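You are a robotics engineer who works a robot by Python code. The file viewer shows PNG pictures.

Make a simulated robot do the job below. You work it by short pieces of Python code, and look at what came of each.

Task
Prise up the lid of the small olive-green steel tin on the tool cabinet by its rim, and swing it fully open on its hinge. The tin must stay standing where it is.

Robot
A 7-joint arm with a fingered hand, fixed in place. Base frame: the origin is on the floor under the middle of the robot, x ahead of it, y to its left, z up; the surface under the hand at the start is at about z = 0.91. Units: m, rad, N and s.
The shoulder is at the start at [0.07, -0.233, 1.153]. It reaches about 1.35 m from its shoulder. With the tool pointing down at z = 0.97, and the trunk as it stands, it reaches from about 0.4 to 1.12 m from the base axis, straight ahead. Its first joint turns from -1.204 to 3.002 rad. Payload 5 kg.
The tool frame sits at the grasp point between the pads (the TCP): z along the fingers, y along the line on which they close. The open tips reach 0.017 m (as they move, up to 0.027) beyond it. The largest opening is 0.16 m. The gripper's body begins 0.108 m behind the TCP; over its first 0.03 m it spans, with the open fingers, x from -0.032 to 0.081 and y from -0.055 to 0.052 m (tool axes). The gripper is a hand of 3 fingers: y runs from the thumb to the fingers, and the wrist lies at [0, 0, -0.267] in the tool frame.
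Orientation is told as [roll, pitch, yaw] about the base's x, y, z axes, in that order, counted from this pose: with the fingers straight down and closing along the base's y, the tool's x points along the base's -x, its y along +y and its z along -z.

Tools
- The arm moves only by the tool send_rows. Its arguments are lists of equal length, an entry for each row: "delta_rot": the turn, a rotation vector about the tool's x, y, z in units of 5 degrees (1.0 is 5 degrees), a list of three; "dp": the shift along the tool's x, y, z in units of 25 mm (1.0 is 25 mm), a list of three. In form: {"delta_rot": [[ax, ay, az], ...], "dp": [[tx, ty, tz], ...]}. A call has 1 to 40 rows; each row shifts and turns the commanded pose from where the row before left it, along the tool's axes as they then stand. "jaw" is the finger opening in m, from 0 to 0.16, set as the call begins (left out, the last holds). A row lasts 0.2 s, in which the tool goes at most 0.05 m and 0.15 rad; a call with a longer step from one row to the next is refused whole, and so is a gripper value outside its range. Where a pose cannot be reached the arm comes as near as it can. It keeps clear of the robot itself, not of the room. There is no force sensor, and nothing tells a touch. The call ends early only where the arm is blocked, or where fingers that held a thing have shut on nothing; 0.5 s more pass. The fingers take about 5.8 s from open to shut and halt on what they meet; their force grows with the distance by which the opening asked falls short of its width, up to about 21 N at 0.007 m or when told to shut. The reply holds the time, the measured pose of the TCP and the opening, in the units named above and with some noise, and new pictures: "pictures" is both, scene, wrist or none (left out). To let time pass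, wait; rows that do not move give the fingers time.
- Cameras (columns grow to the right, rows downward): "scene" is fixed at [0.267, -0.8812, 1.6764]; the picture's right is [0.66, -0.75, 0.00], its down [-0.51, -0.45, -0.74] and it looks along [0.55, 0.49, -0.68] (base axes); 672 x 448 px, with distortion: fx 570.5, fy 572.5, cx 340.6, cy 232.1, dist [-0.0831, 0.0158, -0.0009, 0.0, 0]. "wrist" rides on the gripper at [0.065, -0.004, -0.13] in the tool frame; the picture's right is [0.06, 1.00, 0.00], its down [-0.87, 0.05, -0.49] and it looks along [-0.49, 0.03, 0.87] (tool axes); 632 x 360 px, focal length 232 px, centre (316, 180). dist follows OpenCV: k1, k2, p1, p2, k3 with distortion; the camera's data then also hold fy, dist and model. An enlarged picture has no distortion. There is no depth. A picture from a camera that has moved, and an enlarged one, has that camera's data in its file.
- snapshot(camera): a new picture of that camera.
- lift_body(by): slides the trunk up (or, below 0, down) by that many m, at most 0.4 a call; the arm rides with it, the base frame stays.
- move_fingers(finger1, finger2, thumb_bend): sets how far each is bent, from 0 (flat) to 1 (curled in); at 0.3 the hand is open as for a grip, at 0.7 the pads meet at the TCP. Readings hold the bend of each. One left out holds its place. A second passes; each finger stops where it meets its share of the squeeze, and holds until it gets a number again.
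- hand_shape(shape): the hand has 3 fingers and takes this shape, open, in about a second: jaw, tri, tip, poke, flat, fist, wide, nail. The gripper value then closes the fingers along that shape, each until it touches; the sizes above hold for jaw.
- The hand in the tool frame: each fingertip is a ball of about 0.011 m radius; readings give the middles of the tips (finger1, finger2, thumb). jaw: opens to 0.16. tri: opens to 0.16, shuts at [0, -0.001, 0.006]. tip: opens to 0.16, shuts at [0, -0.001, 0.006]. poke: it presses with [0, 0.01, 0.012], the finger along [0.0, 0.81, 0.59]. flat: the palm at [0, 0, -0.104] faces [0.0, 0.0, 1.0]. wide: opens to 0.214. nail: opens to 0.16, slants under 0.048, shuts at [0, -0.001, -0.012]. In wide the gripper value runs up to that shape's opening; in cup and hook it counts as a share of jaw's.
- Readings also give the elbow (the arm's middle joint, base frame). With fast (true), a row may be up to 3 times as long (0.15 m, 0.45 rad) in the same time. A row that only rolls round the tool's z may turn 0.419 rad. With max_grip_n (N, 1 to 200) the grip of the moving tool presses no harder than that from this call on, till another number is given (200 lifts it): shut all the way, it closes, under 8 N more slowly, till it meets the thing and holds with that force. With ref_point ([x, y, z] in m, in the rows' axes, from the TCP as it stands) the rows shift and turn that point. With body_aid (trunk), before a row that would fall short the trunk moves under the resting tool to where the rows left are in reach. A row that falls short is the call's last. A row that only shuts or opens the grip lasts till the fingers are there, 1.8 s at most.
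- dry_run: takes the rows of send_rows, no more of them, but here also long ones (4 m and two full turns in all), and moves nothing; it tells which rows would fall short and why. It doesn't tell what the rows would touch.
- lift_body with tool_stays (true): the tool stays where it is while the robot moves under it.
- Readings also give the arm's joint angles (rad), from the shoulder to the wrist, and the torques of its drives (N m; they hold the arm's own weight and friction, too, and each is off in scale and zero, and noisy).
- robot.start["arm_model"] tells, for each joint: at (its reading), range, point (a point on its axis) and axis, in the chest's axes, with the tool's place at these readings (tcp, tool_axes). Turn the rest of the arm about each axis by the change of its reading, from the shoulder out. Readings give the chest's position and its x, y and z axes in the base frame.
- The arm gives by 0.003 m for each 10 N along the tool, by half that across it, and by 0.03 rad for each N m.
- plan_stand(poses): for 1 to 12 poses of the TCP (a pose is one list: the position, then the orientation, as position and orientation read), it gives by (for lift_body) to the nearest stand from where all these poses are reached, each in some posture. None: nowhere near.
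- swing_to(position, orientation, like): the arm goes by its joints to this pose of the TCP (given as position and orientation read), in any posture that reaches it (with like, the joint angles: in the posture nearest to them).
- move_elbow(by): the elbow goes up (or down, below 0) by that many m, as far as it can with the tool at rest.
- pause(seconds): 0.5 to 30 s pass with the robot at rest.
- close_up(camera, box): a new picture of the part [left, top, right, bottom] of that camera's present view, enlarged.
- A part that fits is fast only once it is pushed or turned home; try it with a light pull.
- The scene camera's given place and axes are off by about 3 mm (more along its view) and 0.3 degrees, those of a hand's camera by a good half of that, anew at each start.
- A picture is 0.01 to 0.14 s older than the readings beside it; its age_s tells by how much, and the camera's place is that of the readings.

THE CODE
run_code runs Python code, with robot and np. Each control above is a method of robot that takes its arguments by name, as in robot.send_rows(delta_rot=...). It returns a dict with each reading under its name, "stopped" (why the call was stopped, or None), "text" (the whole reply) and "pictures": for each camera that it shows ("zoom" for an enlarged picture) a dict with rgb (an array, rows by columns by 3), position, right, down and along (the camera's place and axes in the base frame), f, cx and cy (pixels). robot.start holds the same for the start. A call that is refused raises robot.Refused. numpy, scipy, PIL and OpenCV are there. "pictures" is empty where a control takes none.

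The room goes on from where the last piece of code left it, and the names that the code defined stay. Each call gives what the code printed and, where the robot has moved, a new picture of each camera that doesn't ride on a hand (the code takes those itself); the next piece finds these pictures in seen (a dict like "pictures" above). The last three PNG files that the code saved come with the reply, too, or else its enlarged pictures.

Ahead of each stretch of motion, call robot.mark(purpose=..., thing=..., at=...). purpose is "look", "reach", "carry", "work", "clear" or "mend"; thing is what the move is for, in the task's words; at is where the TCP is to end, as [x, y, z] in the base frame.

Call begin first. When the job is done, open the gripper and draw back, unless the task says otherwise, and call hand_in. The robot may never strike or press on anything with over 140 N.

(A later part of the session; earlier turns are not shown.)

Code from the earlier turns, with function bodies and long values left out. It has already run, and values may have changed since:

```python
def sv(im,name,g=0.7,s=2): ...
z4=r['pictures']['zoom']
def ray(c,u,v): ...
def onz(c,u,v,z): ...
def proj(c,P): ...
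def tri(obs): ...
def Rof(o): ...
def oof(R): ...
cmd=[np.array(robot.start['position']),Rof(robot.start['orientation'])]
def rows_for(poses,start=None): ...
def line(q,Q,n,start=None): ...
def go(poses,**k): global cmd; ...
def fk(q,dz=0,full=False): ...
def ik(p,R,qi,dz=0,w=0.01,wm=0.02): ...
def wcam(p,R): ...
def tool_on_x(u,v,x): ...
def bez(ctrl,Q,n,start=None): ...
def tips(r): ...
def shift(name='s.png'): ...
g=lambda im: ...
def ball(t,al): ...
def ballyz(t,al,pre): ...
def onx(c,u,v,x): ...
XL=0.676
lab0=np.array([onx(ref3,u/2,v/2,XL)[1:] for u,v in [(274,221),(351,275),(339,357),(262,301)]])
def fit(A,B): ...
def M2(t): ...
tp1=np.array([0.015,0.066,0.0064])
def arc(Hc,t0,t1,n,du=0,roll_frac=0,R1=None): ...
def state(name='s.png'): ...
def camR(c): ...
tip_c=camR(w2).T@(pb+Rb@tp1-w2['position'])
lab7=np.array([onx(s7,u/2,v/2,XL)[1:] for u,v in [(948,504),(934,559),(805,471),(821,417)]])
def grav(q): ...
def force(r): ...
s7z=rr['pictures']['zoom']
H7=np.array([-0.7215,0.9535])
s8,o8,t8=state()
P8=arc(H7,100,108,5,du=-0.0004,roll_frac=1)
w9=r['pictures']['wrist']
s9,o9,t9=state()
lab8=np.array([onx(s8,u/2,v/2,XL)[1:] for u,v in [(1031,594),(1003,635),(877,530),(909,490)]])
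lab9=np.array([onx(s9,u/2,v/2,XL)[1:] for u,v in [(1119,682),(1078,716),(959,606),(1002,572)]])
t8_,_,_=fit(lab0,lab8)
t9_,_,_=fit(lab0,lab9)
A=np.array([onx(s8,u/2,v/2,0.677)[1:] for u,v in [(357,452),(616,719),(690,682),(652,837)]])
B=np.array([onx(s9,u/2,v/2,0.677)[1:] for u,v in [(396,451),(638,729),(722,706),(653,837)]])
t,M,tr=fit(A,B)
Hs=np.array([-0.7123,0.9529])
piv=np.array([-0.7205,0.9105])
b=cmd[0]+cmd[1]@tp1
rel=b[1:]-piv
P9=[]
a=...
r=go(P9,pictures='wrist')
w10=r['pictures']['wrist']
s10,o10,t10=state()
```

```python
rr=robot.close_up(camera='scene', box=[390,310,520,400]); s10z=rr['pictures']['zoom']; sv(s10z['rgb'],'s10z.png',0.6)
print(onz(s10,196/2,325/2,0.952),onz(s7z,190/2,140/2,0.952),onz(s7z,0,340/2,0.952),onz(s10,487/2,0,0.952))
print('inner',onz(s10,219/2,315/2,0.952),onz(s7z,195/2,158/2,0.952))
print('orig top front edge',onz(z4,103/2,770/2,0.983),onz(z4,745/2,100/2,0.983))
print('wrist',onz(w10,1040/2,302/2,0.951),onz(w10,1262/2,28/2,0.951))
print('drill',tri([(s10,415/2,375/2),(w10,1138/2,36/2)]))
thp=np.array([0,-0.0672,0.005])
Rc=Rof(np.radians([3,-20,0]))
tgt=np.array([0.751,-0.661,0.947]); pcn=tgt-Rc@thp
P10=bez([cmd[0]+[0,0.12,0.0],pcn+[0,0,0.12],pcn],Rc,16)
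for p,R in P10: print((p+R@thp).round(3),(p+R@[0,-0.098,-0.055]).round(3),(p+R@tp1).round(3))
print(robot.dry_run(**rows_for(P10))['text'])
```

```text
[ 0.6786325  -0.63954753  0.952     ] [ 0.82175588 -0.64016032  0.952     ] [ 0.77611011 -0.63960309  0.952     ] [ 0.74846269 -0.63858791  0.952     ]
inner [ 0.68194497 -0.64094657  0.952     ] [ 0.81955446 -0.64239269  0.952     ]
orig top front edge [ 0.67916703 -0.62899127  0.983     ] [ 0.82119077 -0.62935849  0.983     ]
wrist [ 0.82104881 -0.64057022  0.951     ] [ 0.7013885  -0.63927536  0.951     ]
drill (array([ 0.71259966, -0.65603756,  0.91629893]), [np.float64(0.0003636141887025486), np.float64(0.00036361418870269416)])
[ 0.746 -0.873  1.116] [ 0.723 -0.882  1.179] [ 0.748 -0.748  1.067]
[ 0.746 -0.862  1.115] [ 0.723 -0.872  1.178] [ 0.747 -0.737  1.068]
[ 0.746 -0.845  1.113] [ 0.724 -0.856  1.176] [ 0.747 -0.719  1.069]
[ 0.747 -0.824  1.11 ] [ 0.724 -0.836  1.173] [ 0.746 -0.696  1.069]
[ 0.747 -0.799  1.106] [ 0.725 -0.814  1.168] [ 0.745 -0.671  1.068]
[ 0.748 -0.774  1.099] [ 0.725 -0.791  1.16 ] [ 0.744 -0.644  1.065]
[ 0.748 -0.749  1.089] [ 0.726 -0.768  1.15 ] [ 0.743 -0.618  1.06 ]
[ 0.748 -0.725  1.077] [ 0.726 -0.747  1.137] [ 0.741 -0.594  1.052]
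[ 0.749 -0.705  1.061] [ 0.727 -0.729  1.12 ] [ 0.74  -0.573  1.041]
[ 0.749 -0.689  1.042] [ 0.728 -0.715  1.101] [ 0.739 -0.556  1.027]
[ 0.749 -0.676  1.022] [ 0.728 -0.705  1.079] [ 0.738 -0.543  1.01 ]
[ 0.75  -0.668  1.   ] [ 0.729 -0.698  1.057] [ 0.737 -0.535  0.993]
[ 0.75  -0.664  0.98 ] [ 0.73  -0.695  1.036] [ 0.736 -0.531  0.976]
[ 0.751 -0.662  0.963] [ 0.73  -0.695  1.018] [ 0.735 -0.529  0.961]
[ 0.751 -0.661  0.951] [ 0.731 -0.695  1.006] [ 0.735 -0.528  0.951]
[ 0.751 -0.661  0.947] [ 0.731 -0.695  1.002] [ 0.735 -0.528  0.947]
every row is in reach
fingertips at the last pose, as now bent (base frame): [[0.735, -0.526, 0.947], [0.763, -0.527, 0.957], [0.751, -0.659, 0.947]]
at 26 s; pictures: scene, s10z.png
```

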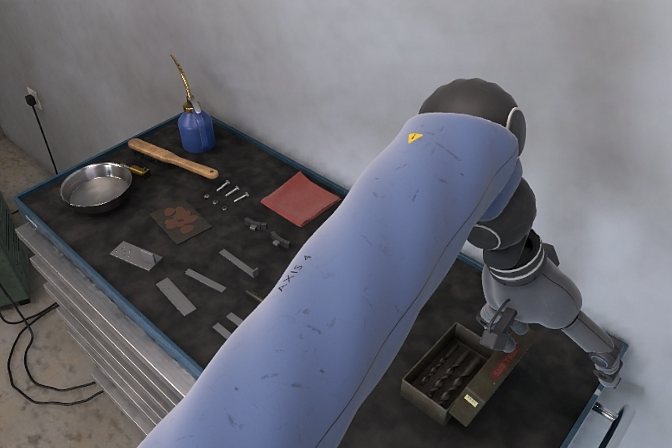

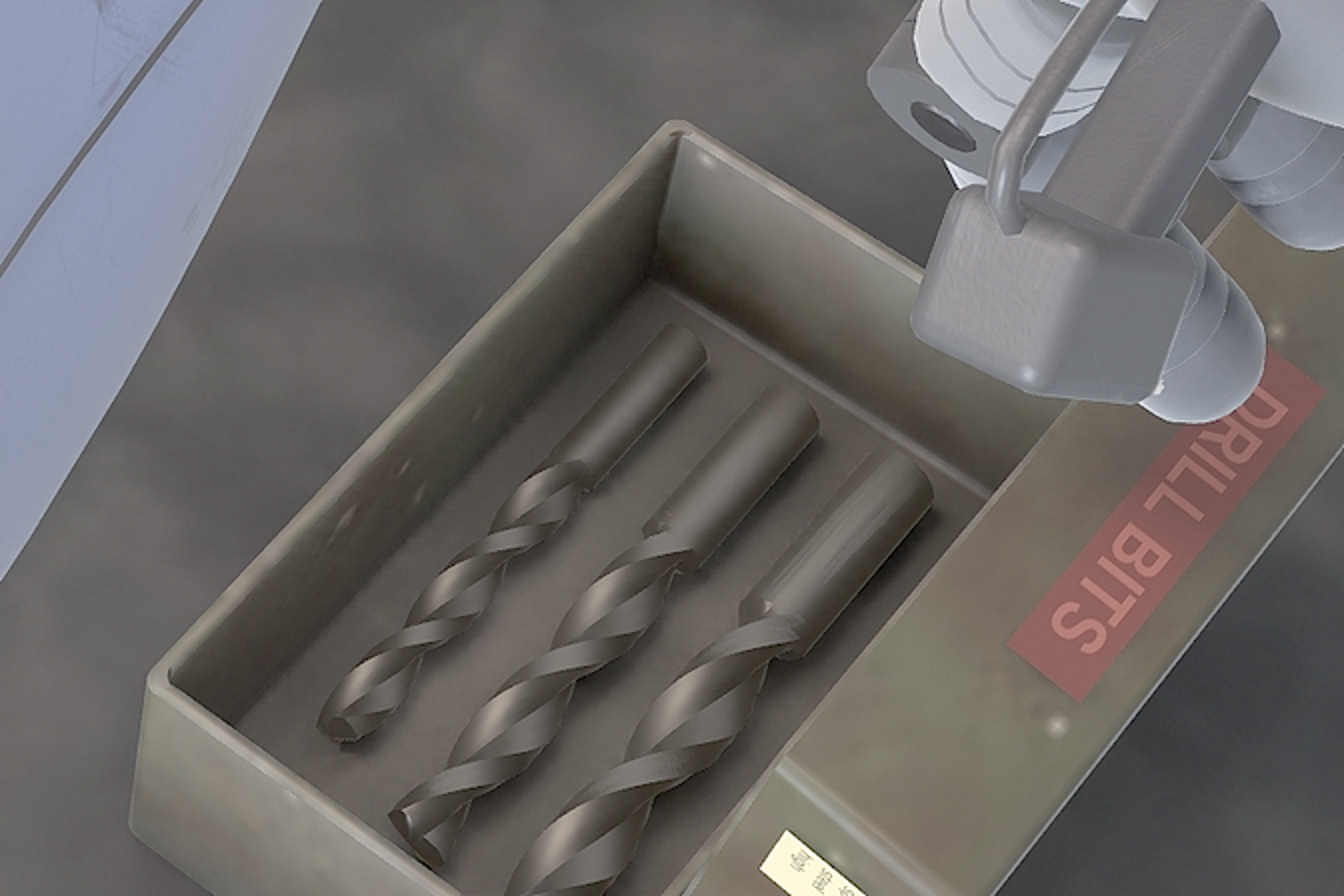

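```python
pe=pcn+[0,0.0168,0]
P11=P10+line(pe,Rc,6,start=P10[-1])
robot.mark(purpose='mend',thing="olive-green steel tin",at=pe.tolist())
r=go(P11,pictures='wrist'); r11=r
w11=r['pictures']['wrist']; sv(w11['rgb'],'w11.png',0.7)
s11,o11,t11=state(); print(force(r))
```

```text
time: 30.8
position: [0.7472, -0.5769, 0.9548]
orientation: [0.049, -0.352, 0.004]
opening: 0.1112
shape: jaw
bend: [0.42, 0.43, 0.42]
fingertips: [[0.0149, 0.0657, 0.0069], [-0.0153, 0.0654, 0.0068], [0.0009, -0.0668, 0.0052]]
joint angles: [2.379, 1.248, -2.271, 1.854, -1.253, 0.098, 0.562]
joint torques: [30.25, -28.56, 21.11, -3.02, 1.59, 0.64, 0.19]
elbow: [0.2301, -0.7559, 1.2846]
joints allow a turn about the tool's z of: [2.443, -3.491]
trunk travel left (down, up): [-0.543, 0.397]
chest position: [0.0036, -0.006, 1.1522]
chest axes: [[1.0, 0.0, -0.0032], [0.0, 1.0, 0.0062], [0.0032, -0.0062, 1.0]]
cmd [ 0.7481 -0.5774  0.955 ] [ 0.052 -0.349  0.   ]
botF [-0.1 -0.8  0. ] 0.98
botB [ 0.7 -0.8  0. ] 0.98
spot [ 0.7 -0.8  0. ] 1.0
lid angle 100.6203582892899 radius 0.06826363868965786 0.06872924513259973
ball in lid frame [-0.04148849 -0.19741909]
(array([ 1.9, -0.8, -0.5]), array([ 0.1, -0.1, -0.4,  1. , -0.3,  0.5,  0.1]))
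at 31 s; pictures: scene, w11.png, s.png
```

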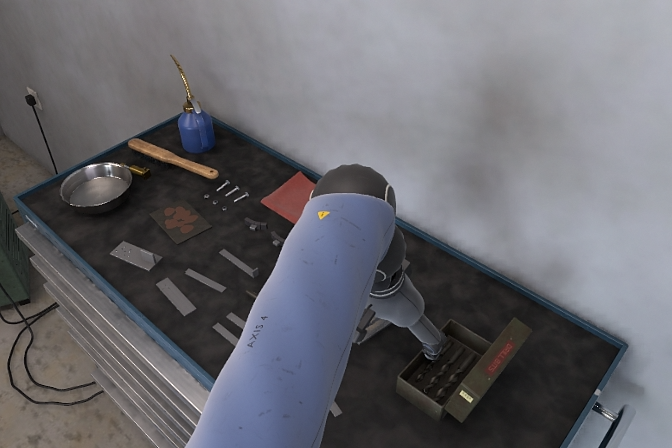

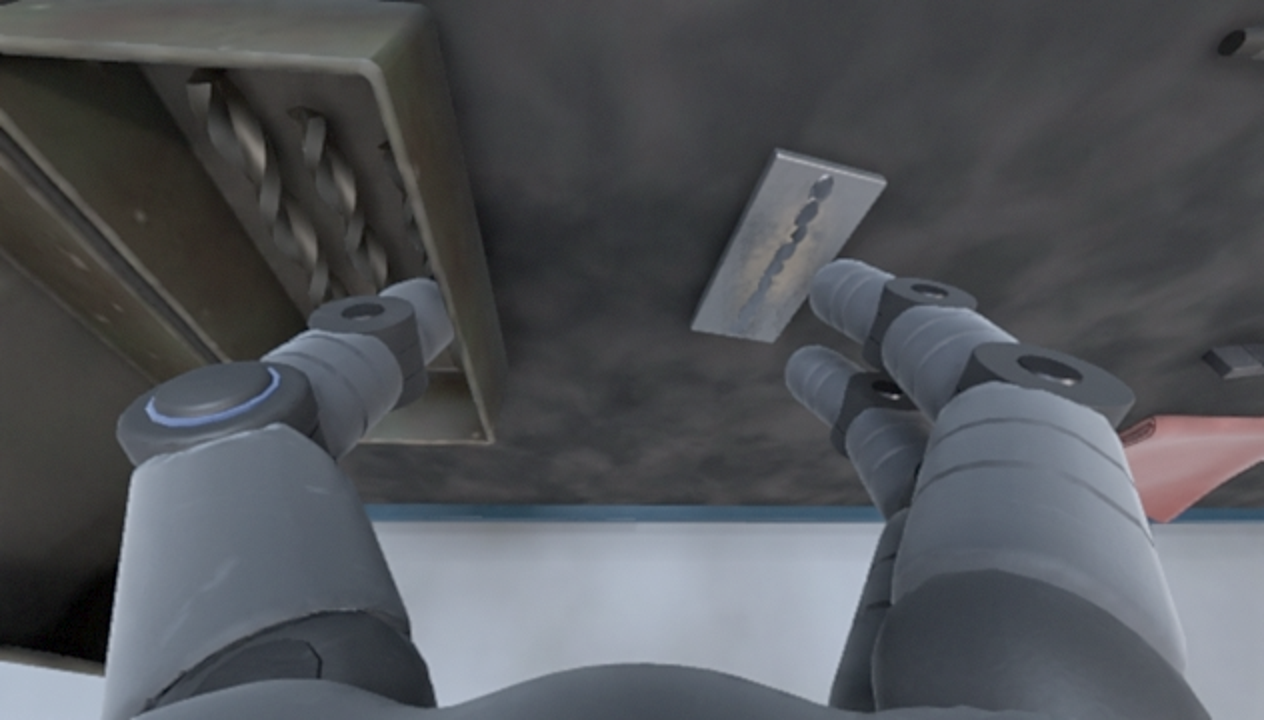

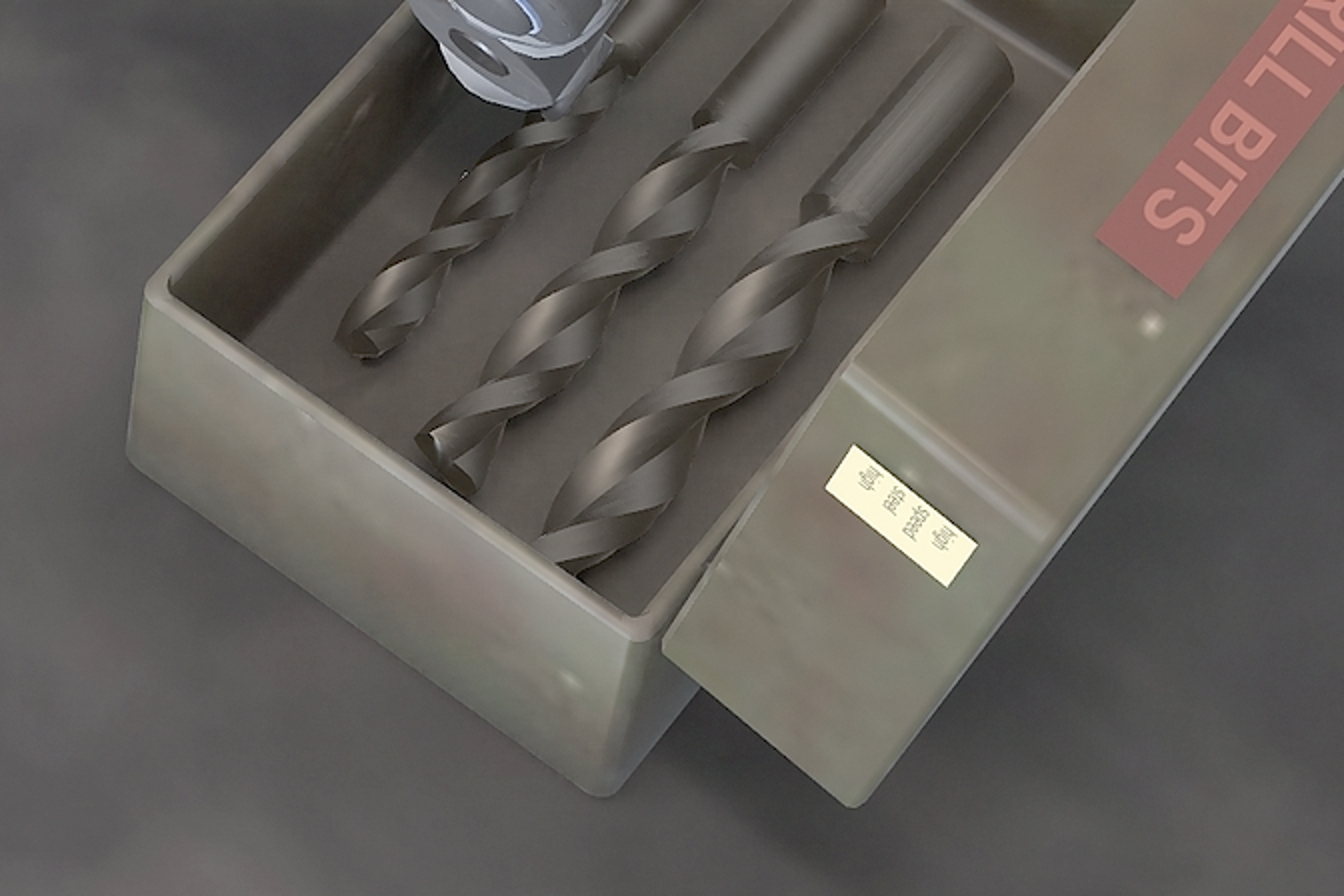

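```python
pf=np.array([0.725,-0.50,1.13])
P12=bez([cmd[0]+[0,-0.018,0.012],cmd[0]+[0,0.0,0.13],pf],Rof(np.radians([0,-15,0])),12)
for p,R in P12[:6]: print((p+R@thp).round(4))
d=robot.dry_run(**rows_for(P12))['text'];print(d)
assert d.startswith('every row')
robot.mark(purpose='clear',thing="olive-green steel tin",at=pf.tolist())
r=go(P12,jaw=0.16,pictures='wrist')
sv(r['pictures']['wrist']['rgb'],'w12.png',0.7)
s12,o12,t12=state()
```

```text
[ 0.751  -0.6452  0.9479]
[ 0.7509 -0.6476  0.9516]
[ 0.7506 -0.65    0.9602]
[ 0.7502 -0.6506  0.9754]
[ 0.7491 -0.6481  0.9972]
[ 0.7473 -0.6415  1.0237]
every row is in reach
fingertips at the last pose, as now bent (base frame): [[0.712, -0.433, 1.119], [0.741, -0.434, 1.127], [0.726, -0.566, 1.125]]
time: 33.7
position: [0.7251, -0.4989, 1.1301]
orientation: [0.0, -0.267, 0.002]
opening: 0.1594
shape: jaw
bend: [0.3, 0.3, 0.3]
fingertips: [[0.0148, 0.0909, 0.0063], [-0.014, 0.09, 0.0072], [0.0003, -0.0916, 0.0042]]
joint angles: [2.587, 1.028, -2.253, 1.836, -1.464, 0.339, 0.695]
joint torques: [29.55, -27.41, 18.7, -6.55, 0.95, -0.15, 0.14]
elbow: [0.2573, -0.6984, 1.4073]
joints allow a turn about the tool's z of: [2.269, -3.665]
trunk travel left (down, up): [-0.543, 0.397]
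chest position: [0.0035, -0.0061, 1.152]
chest axes: [[1.0, 0.0, -0.0033], [0.0, 1.0, 0.0055], [0.0033, -0.0055, 1.0]]
cmd [ 0.725 -0.5    1.13 ] [ 0.    -0.262  0.   ]
botF [ 0.1 -0.6  0. ] 0.99
botB [ 0.7 -0.8  0. ] 0.98
spot [ 0.7 -0.8  0. ] 1.0
lid angle 100.63309664150714 radius 0.06826363868965786 0.06868844434450296
ball in lid frame [ 0.11410095 -0.30508536]
at 34 s; pictures: scene, w12.png, s.png
```

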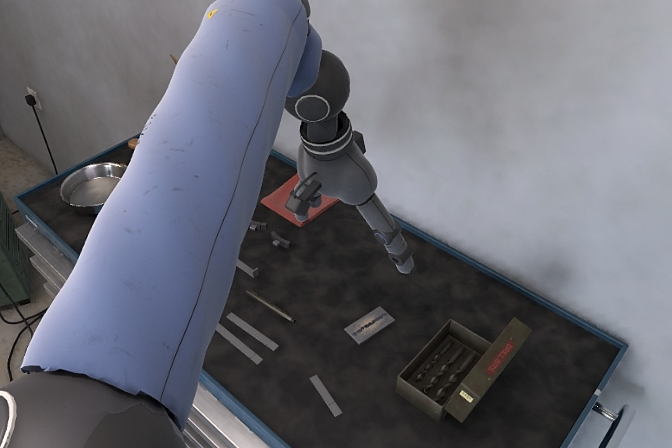

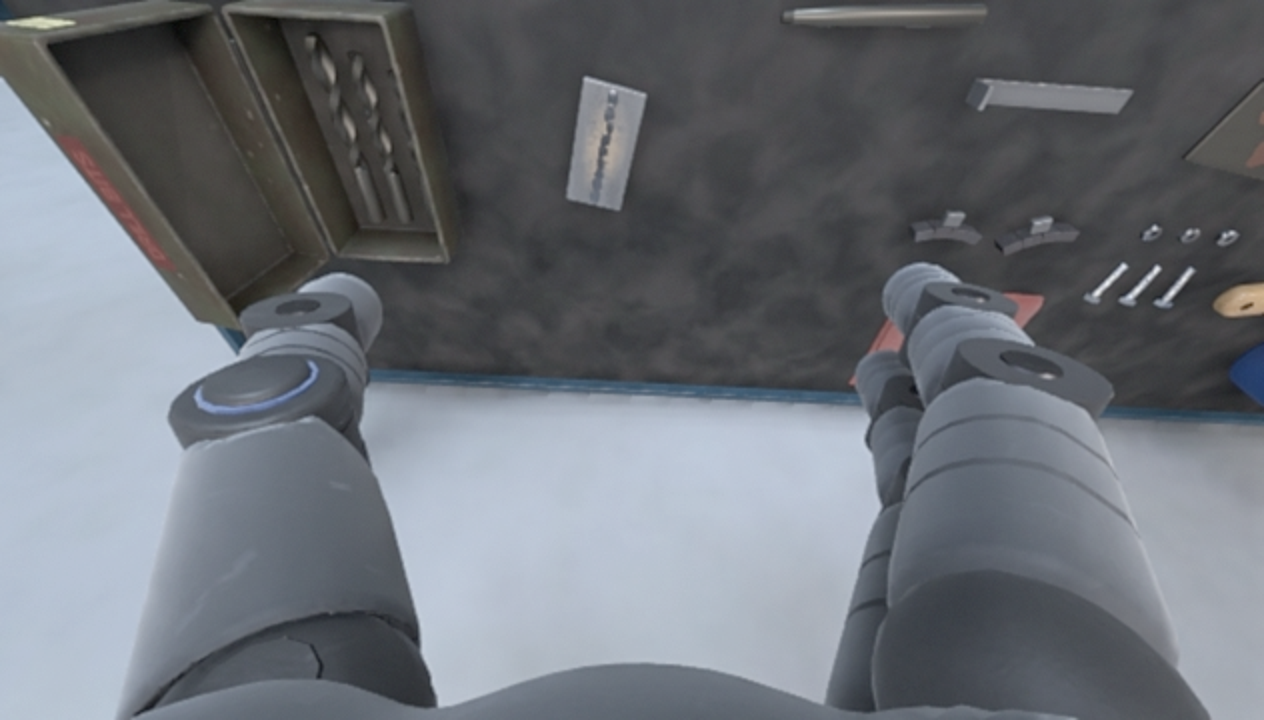

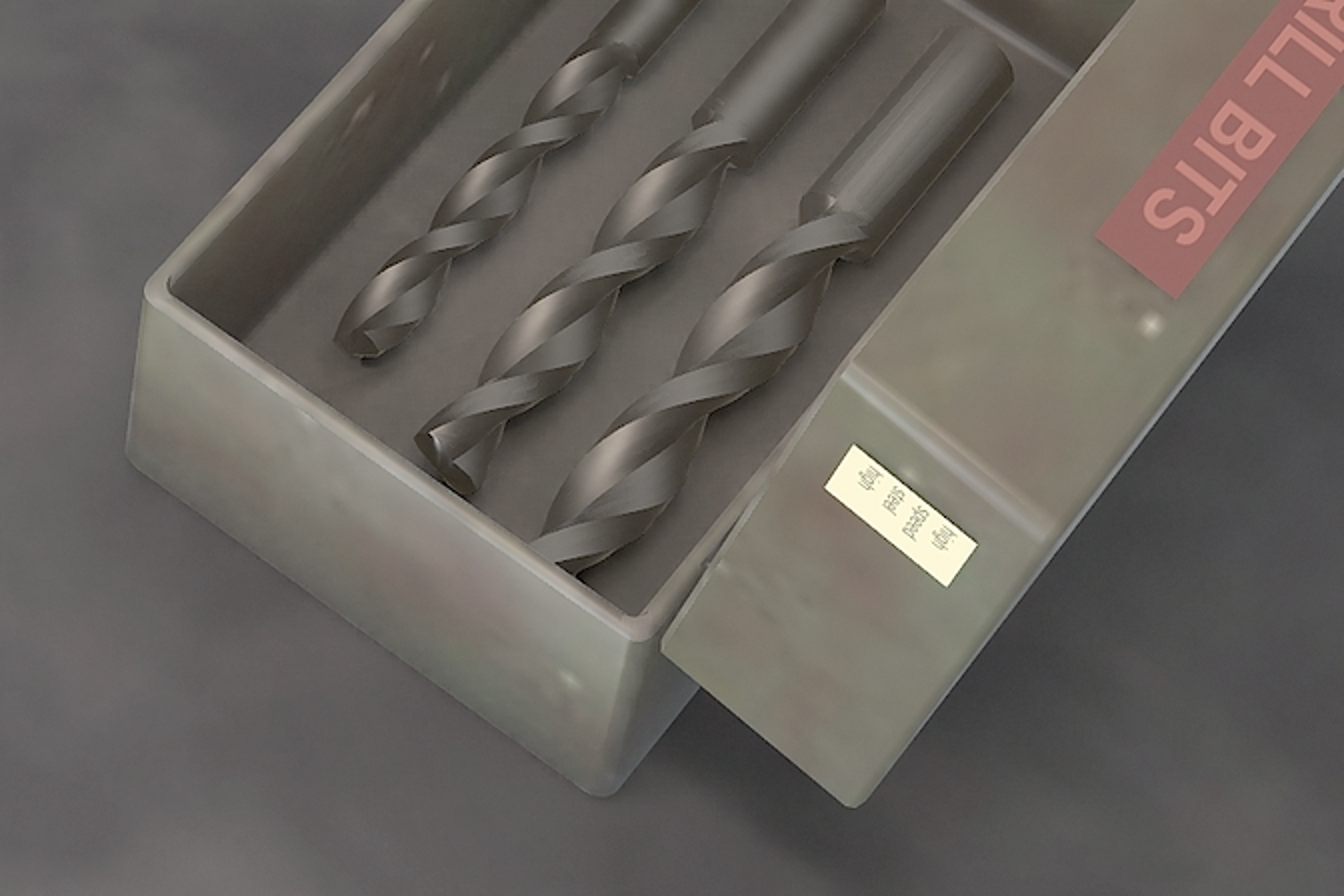

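Request:
hand_in()

```text
Handed in.
```

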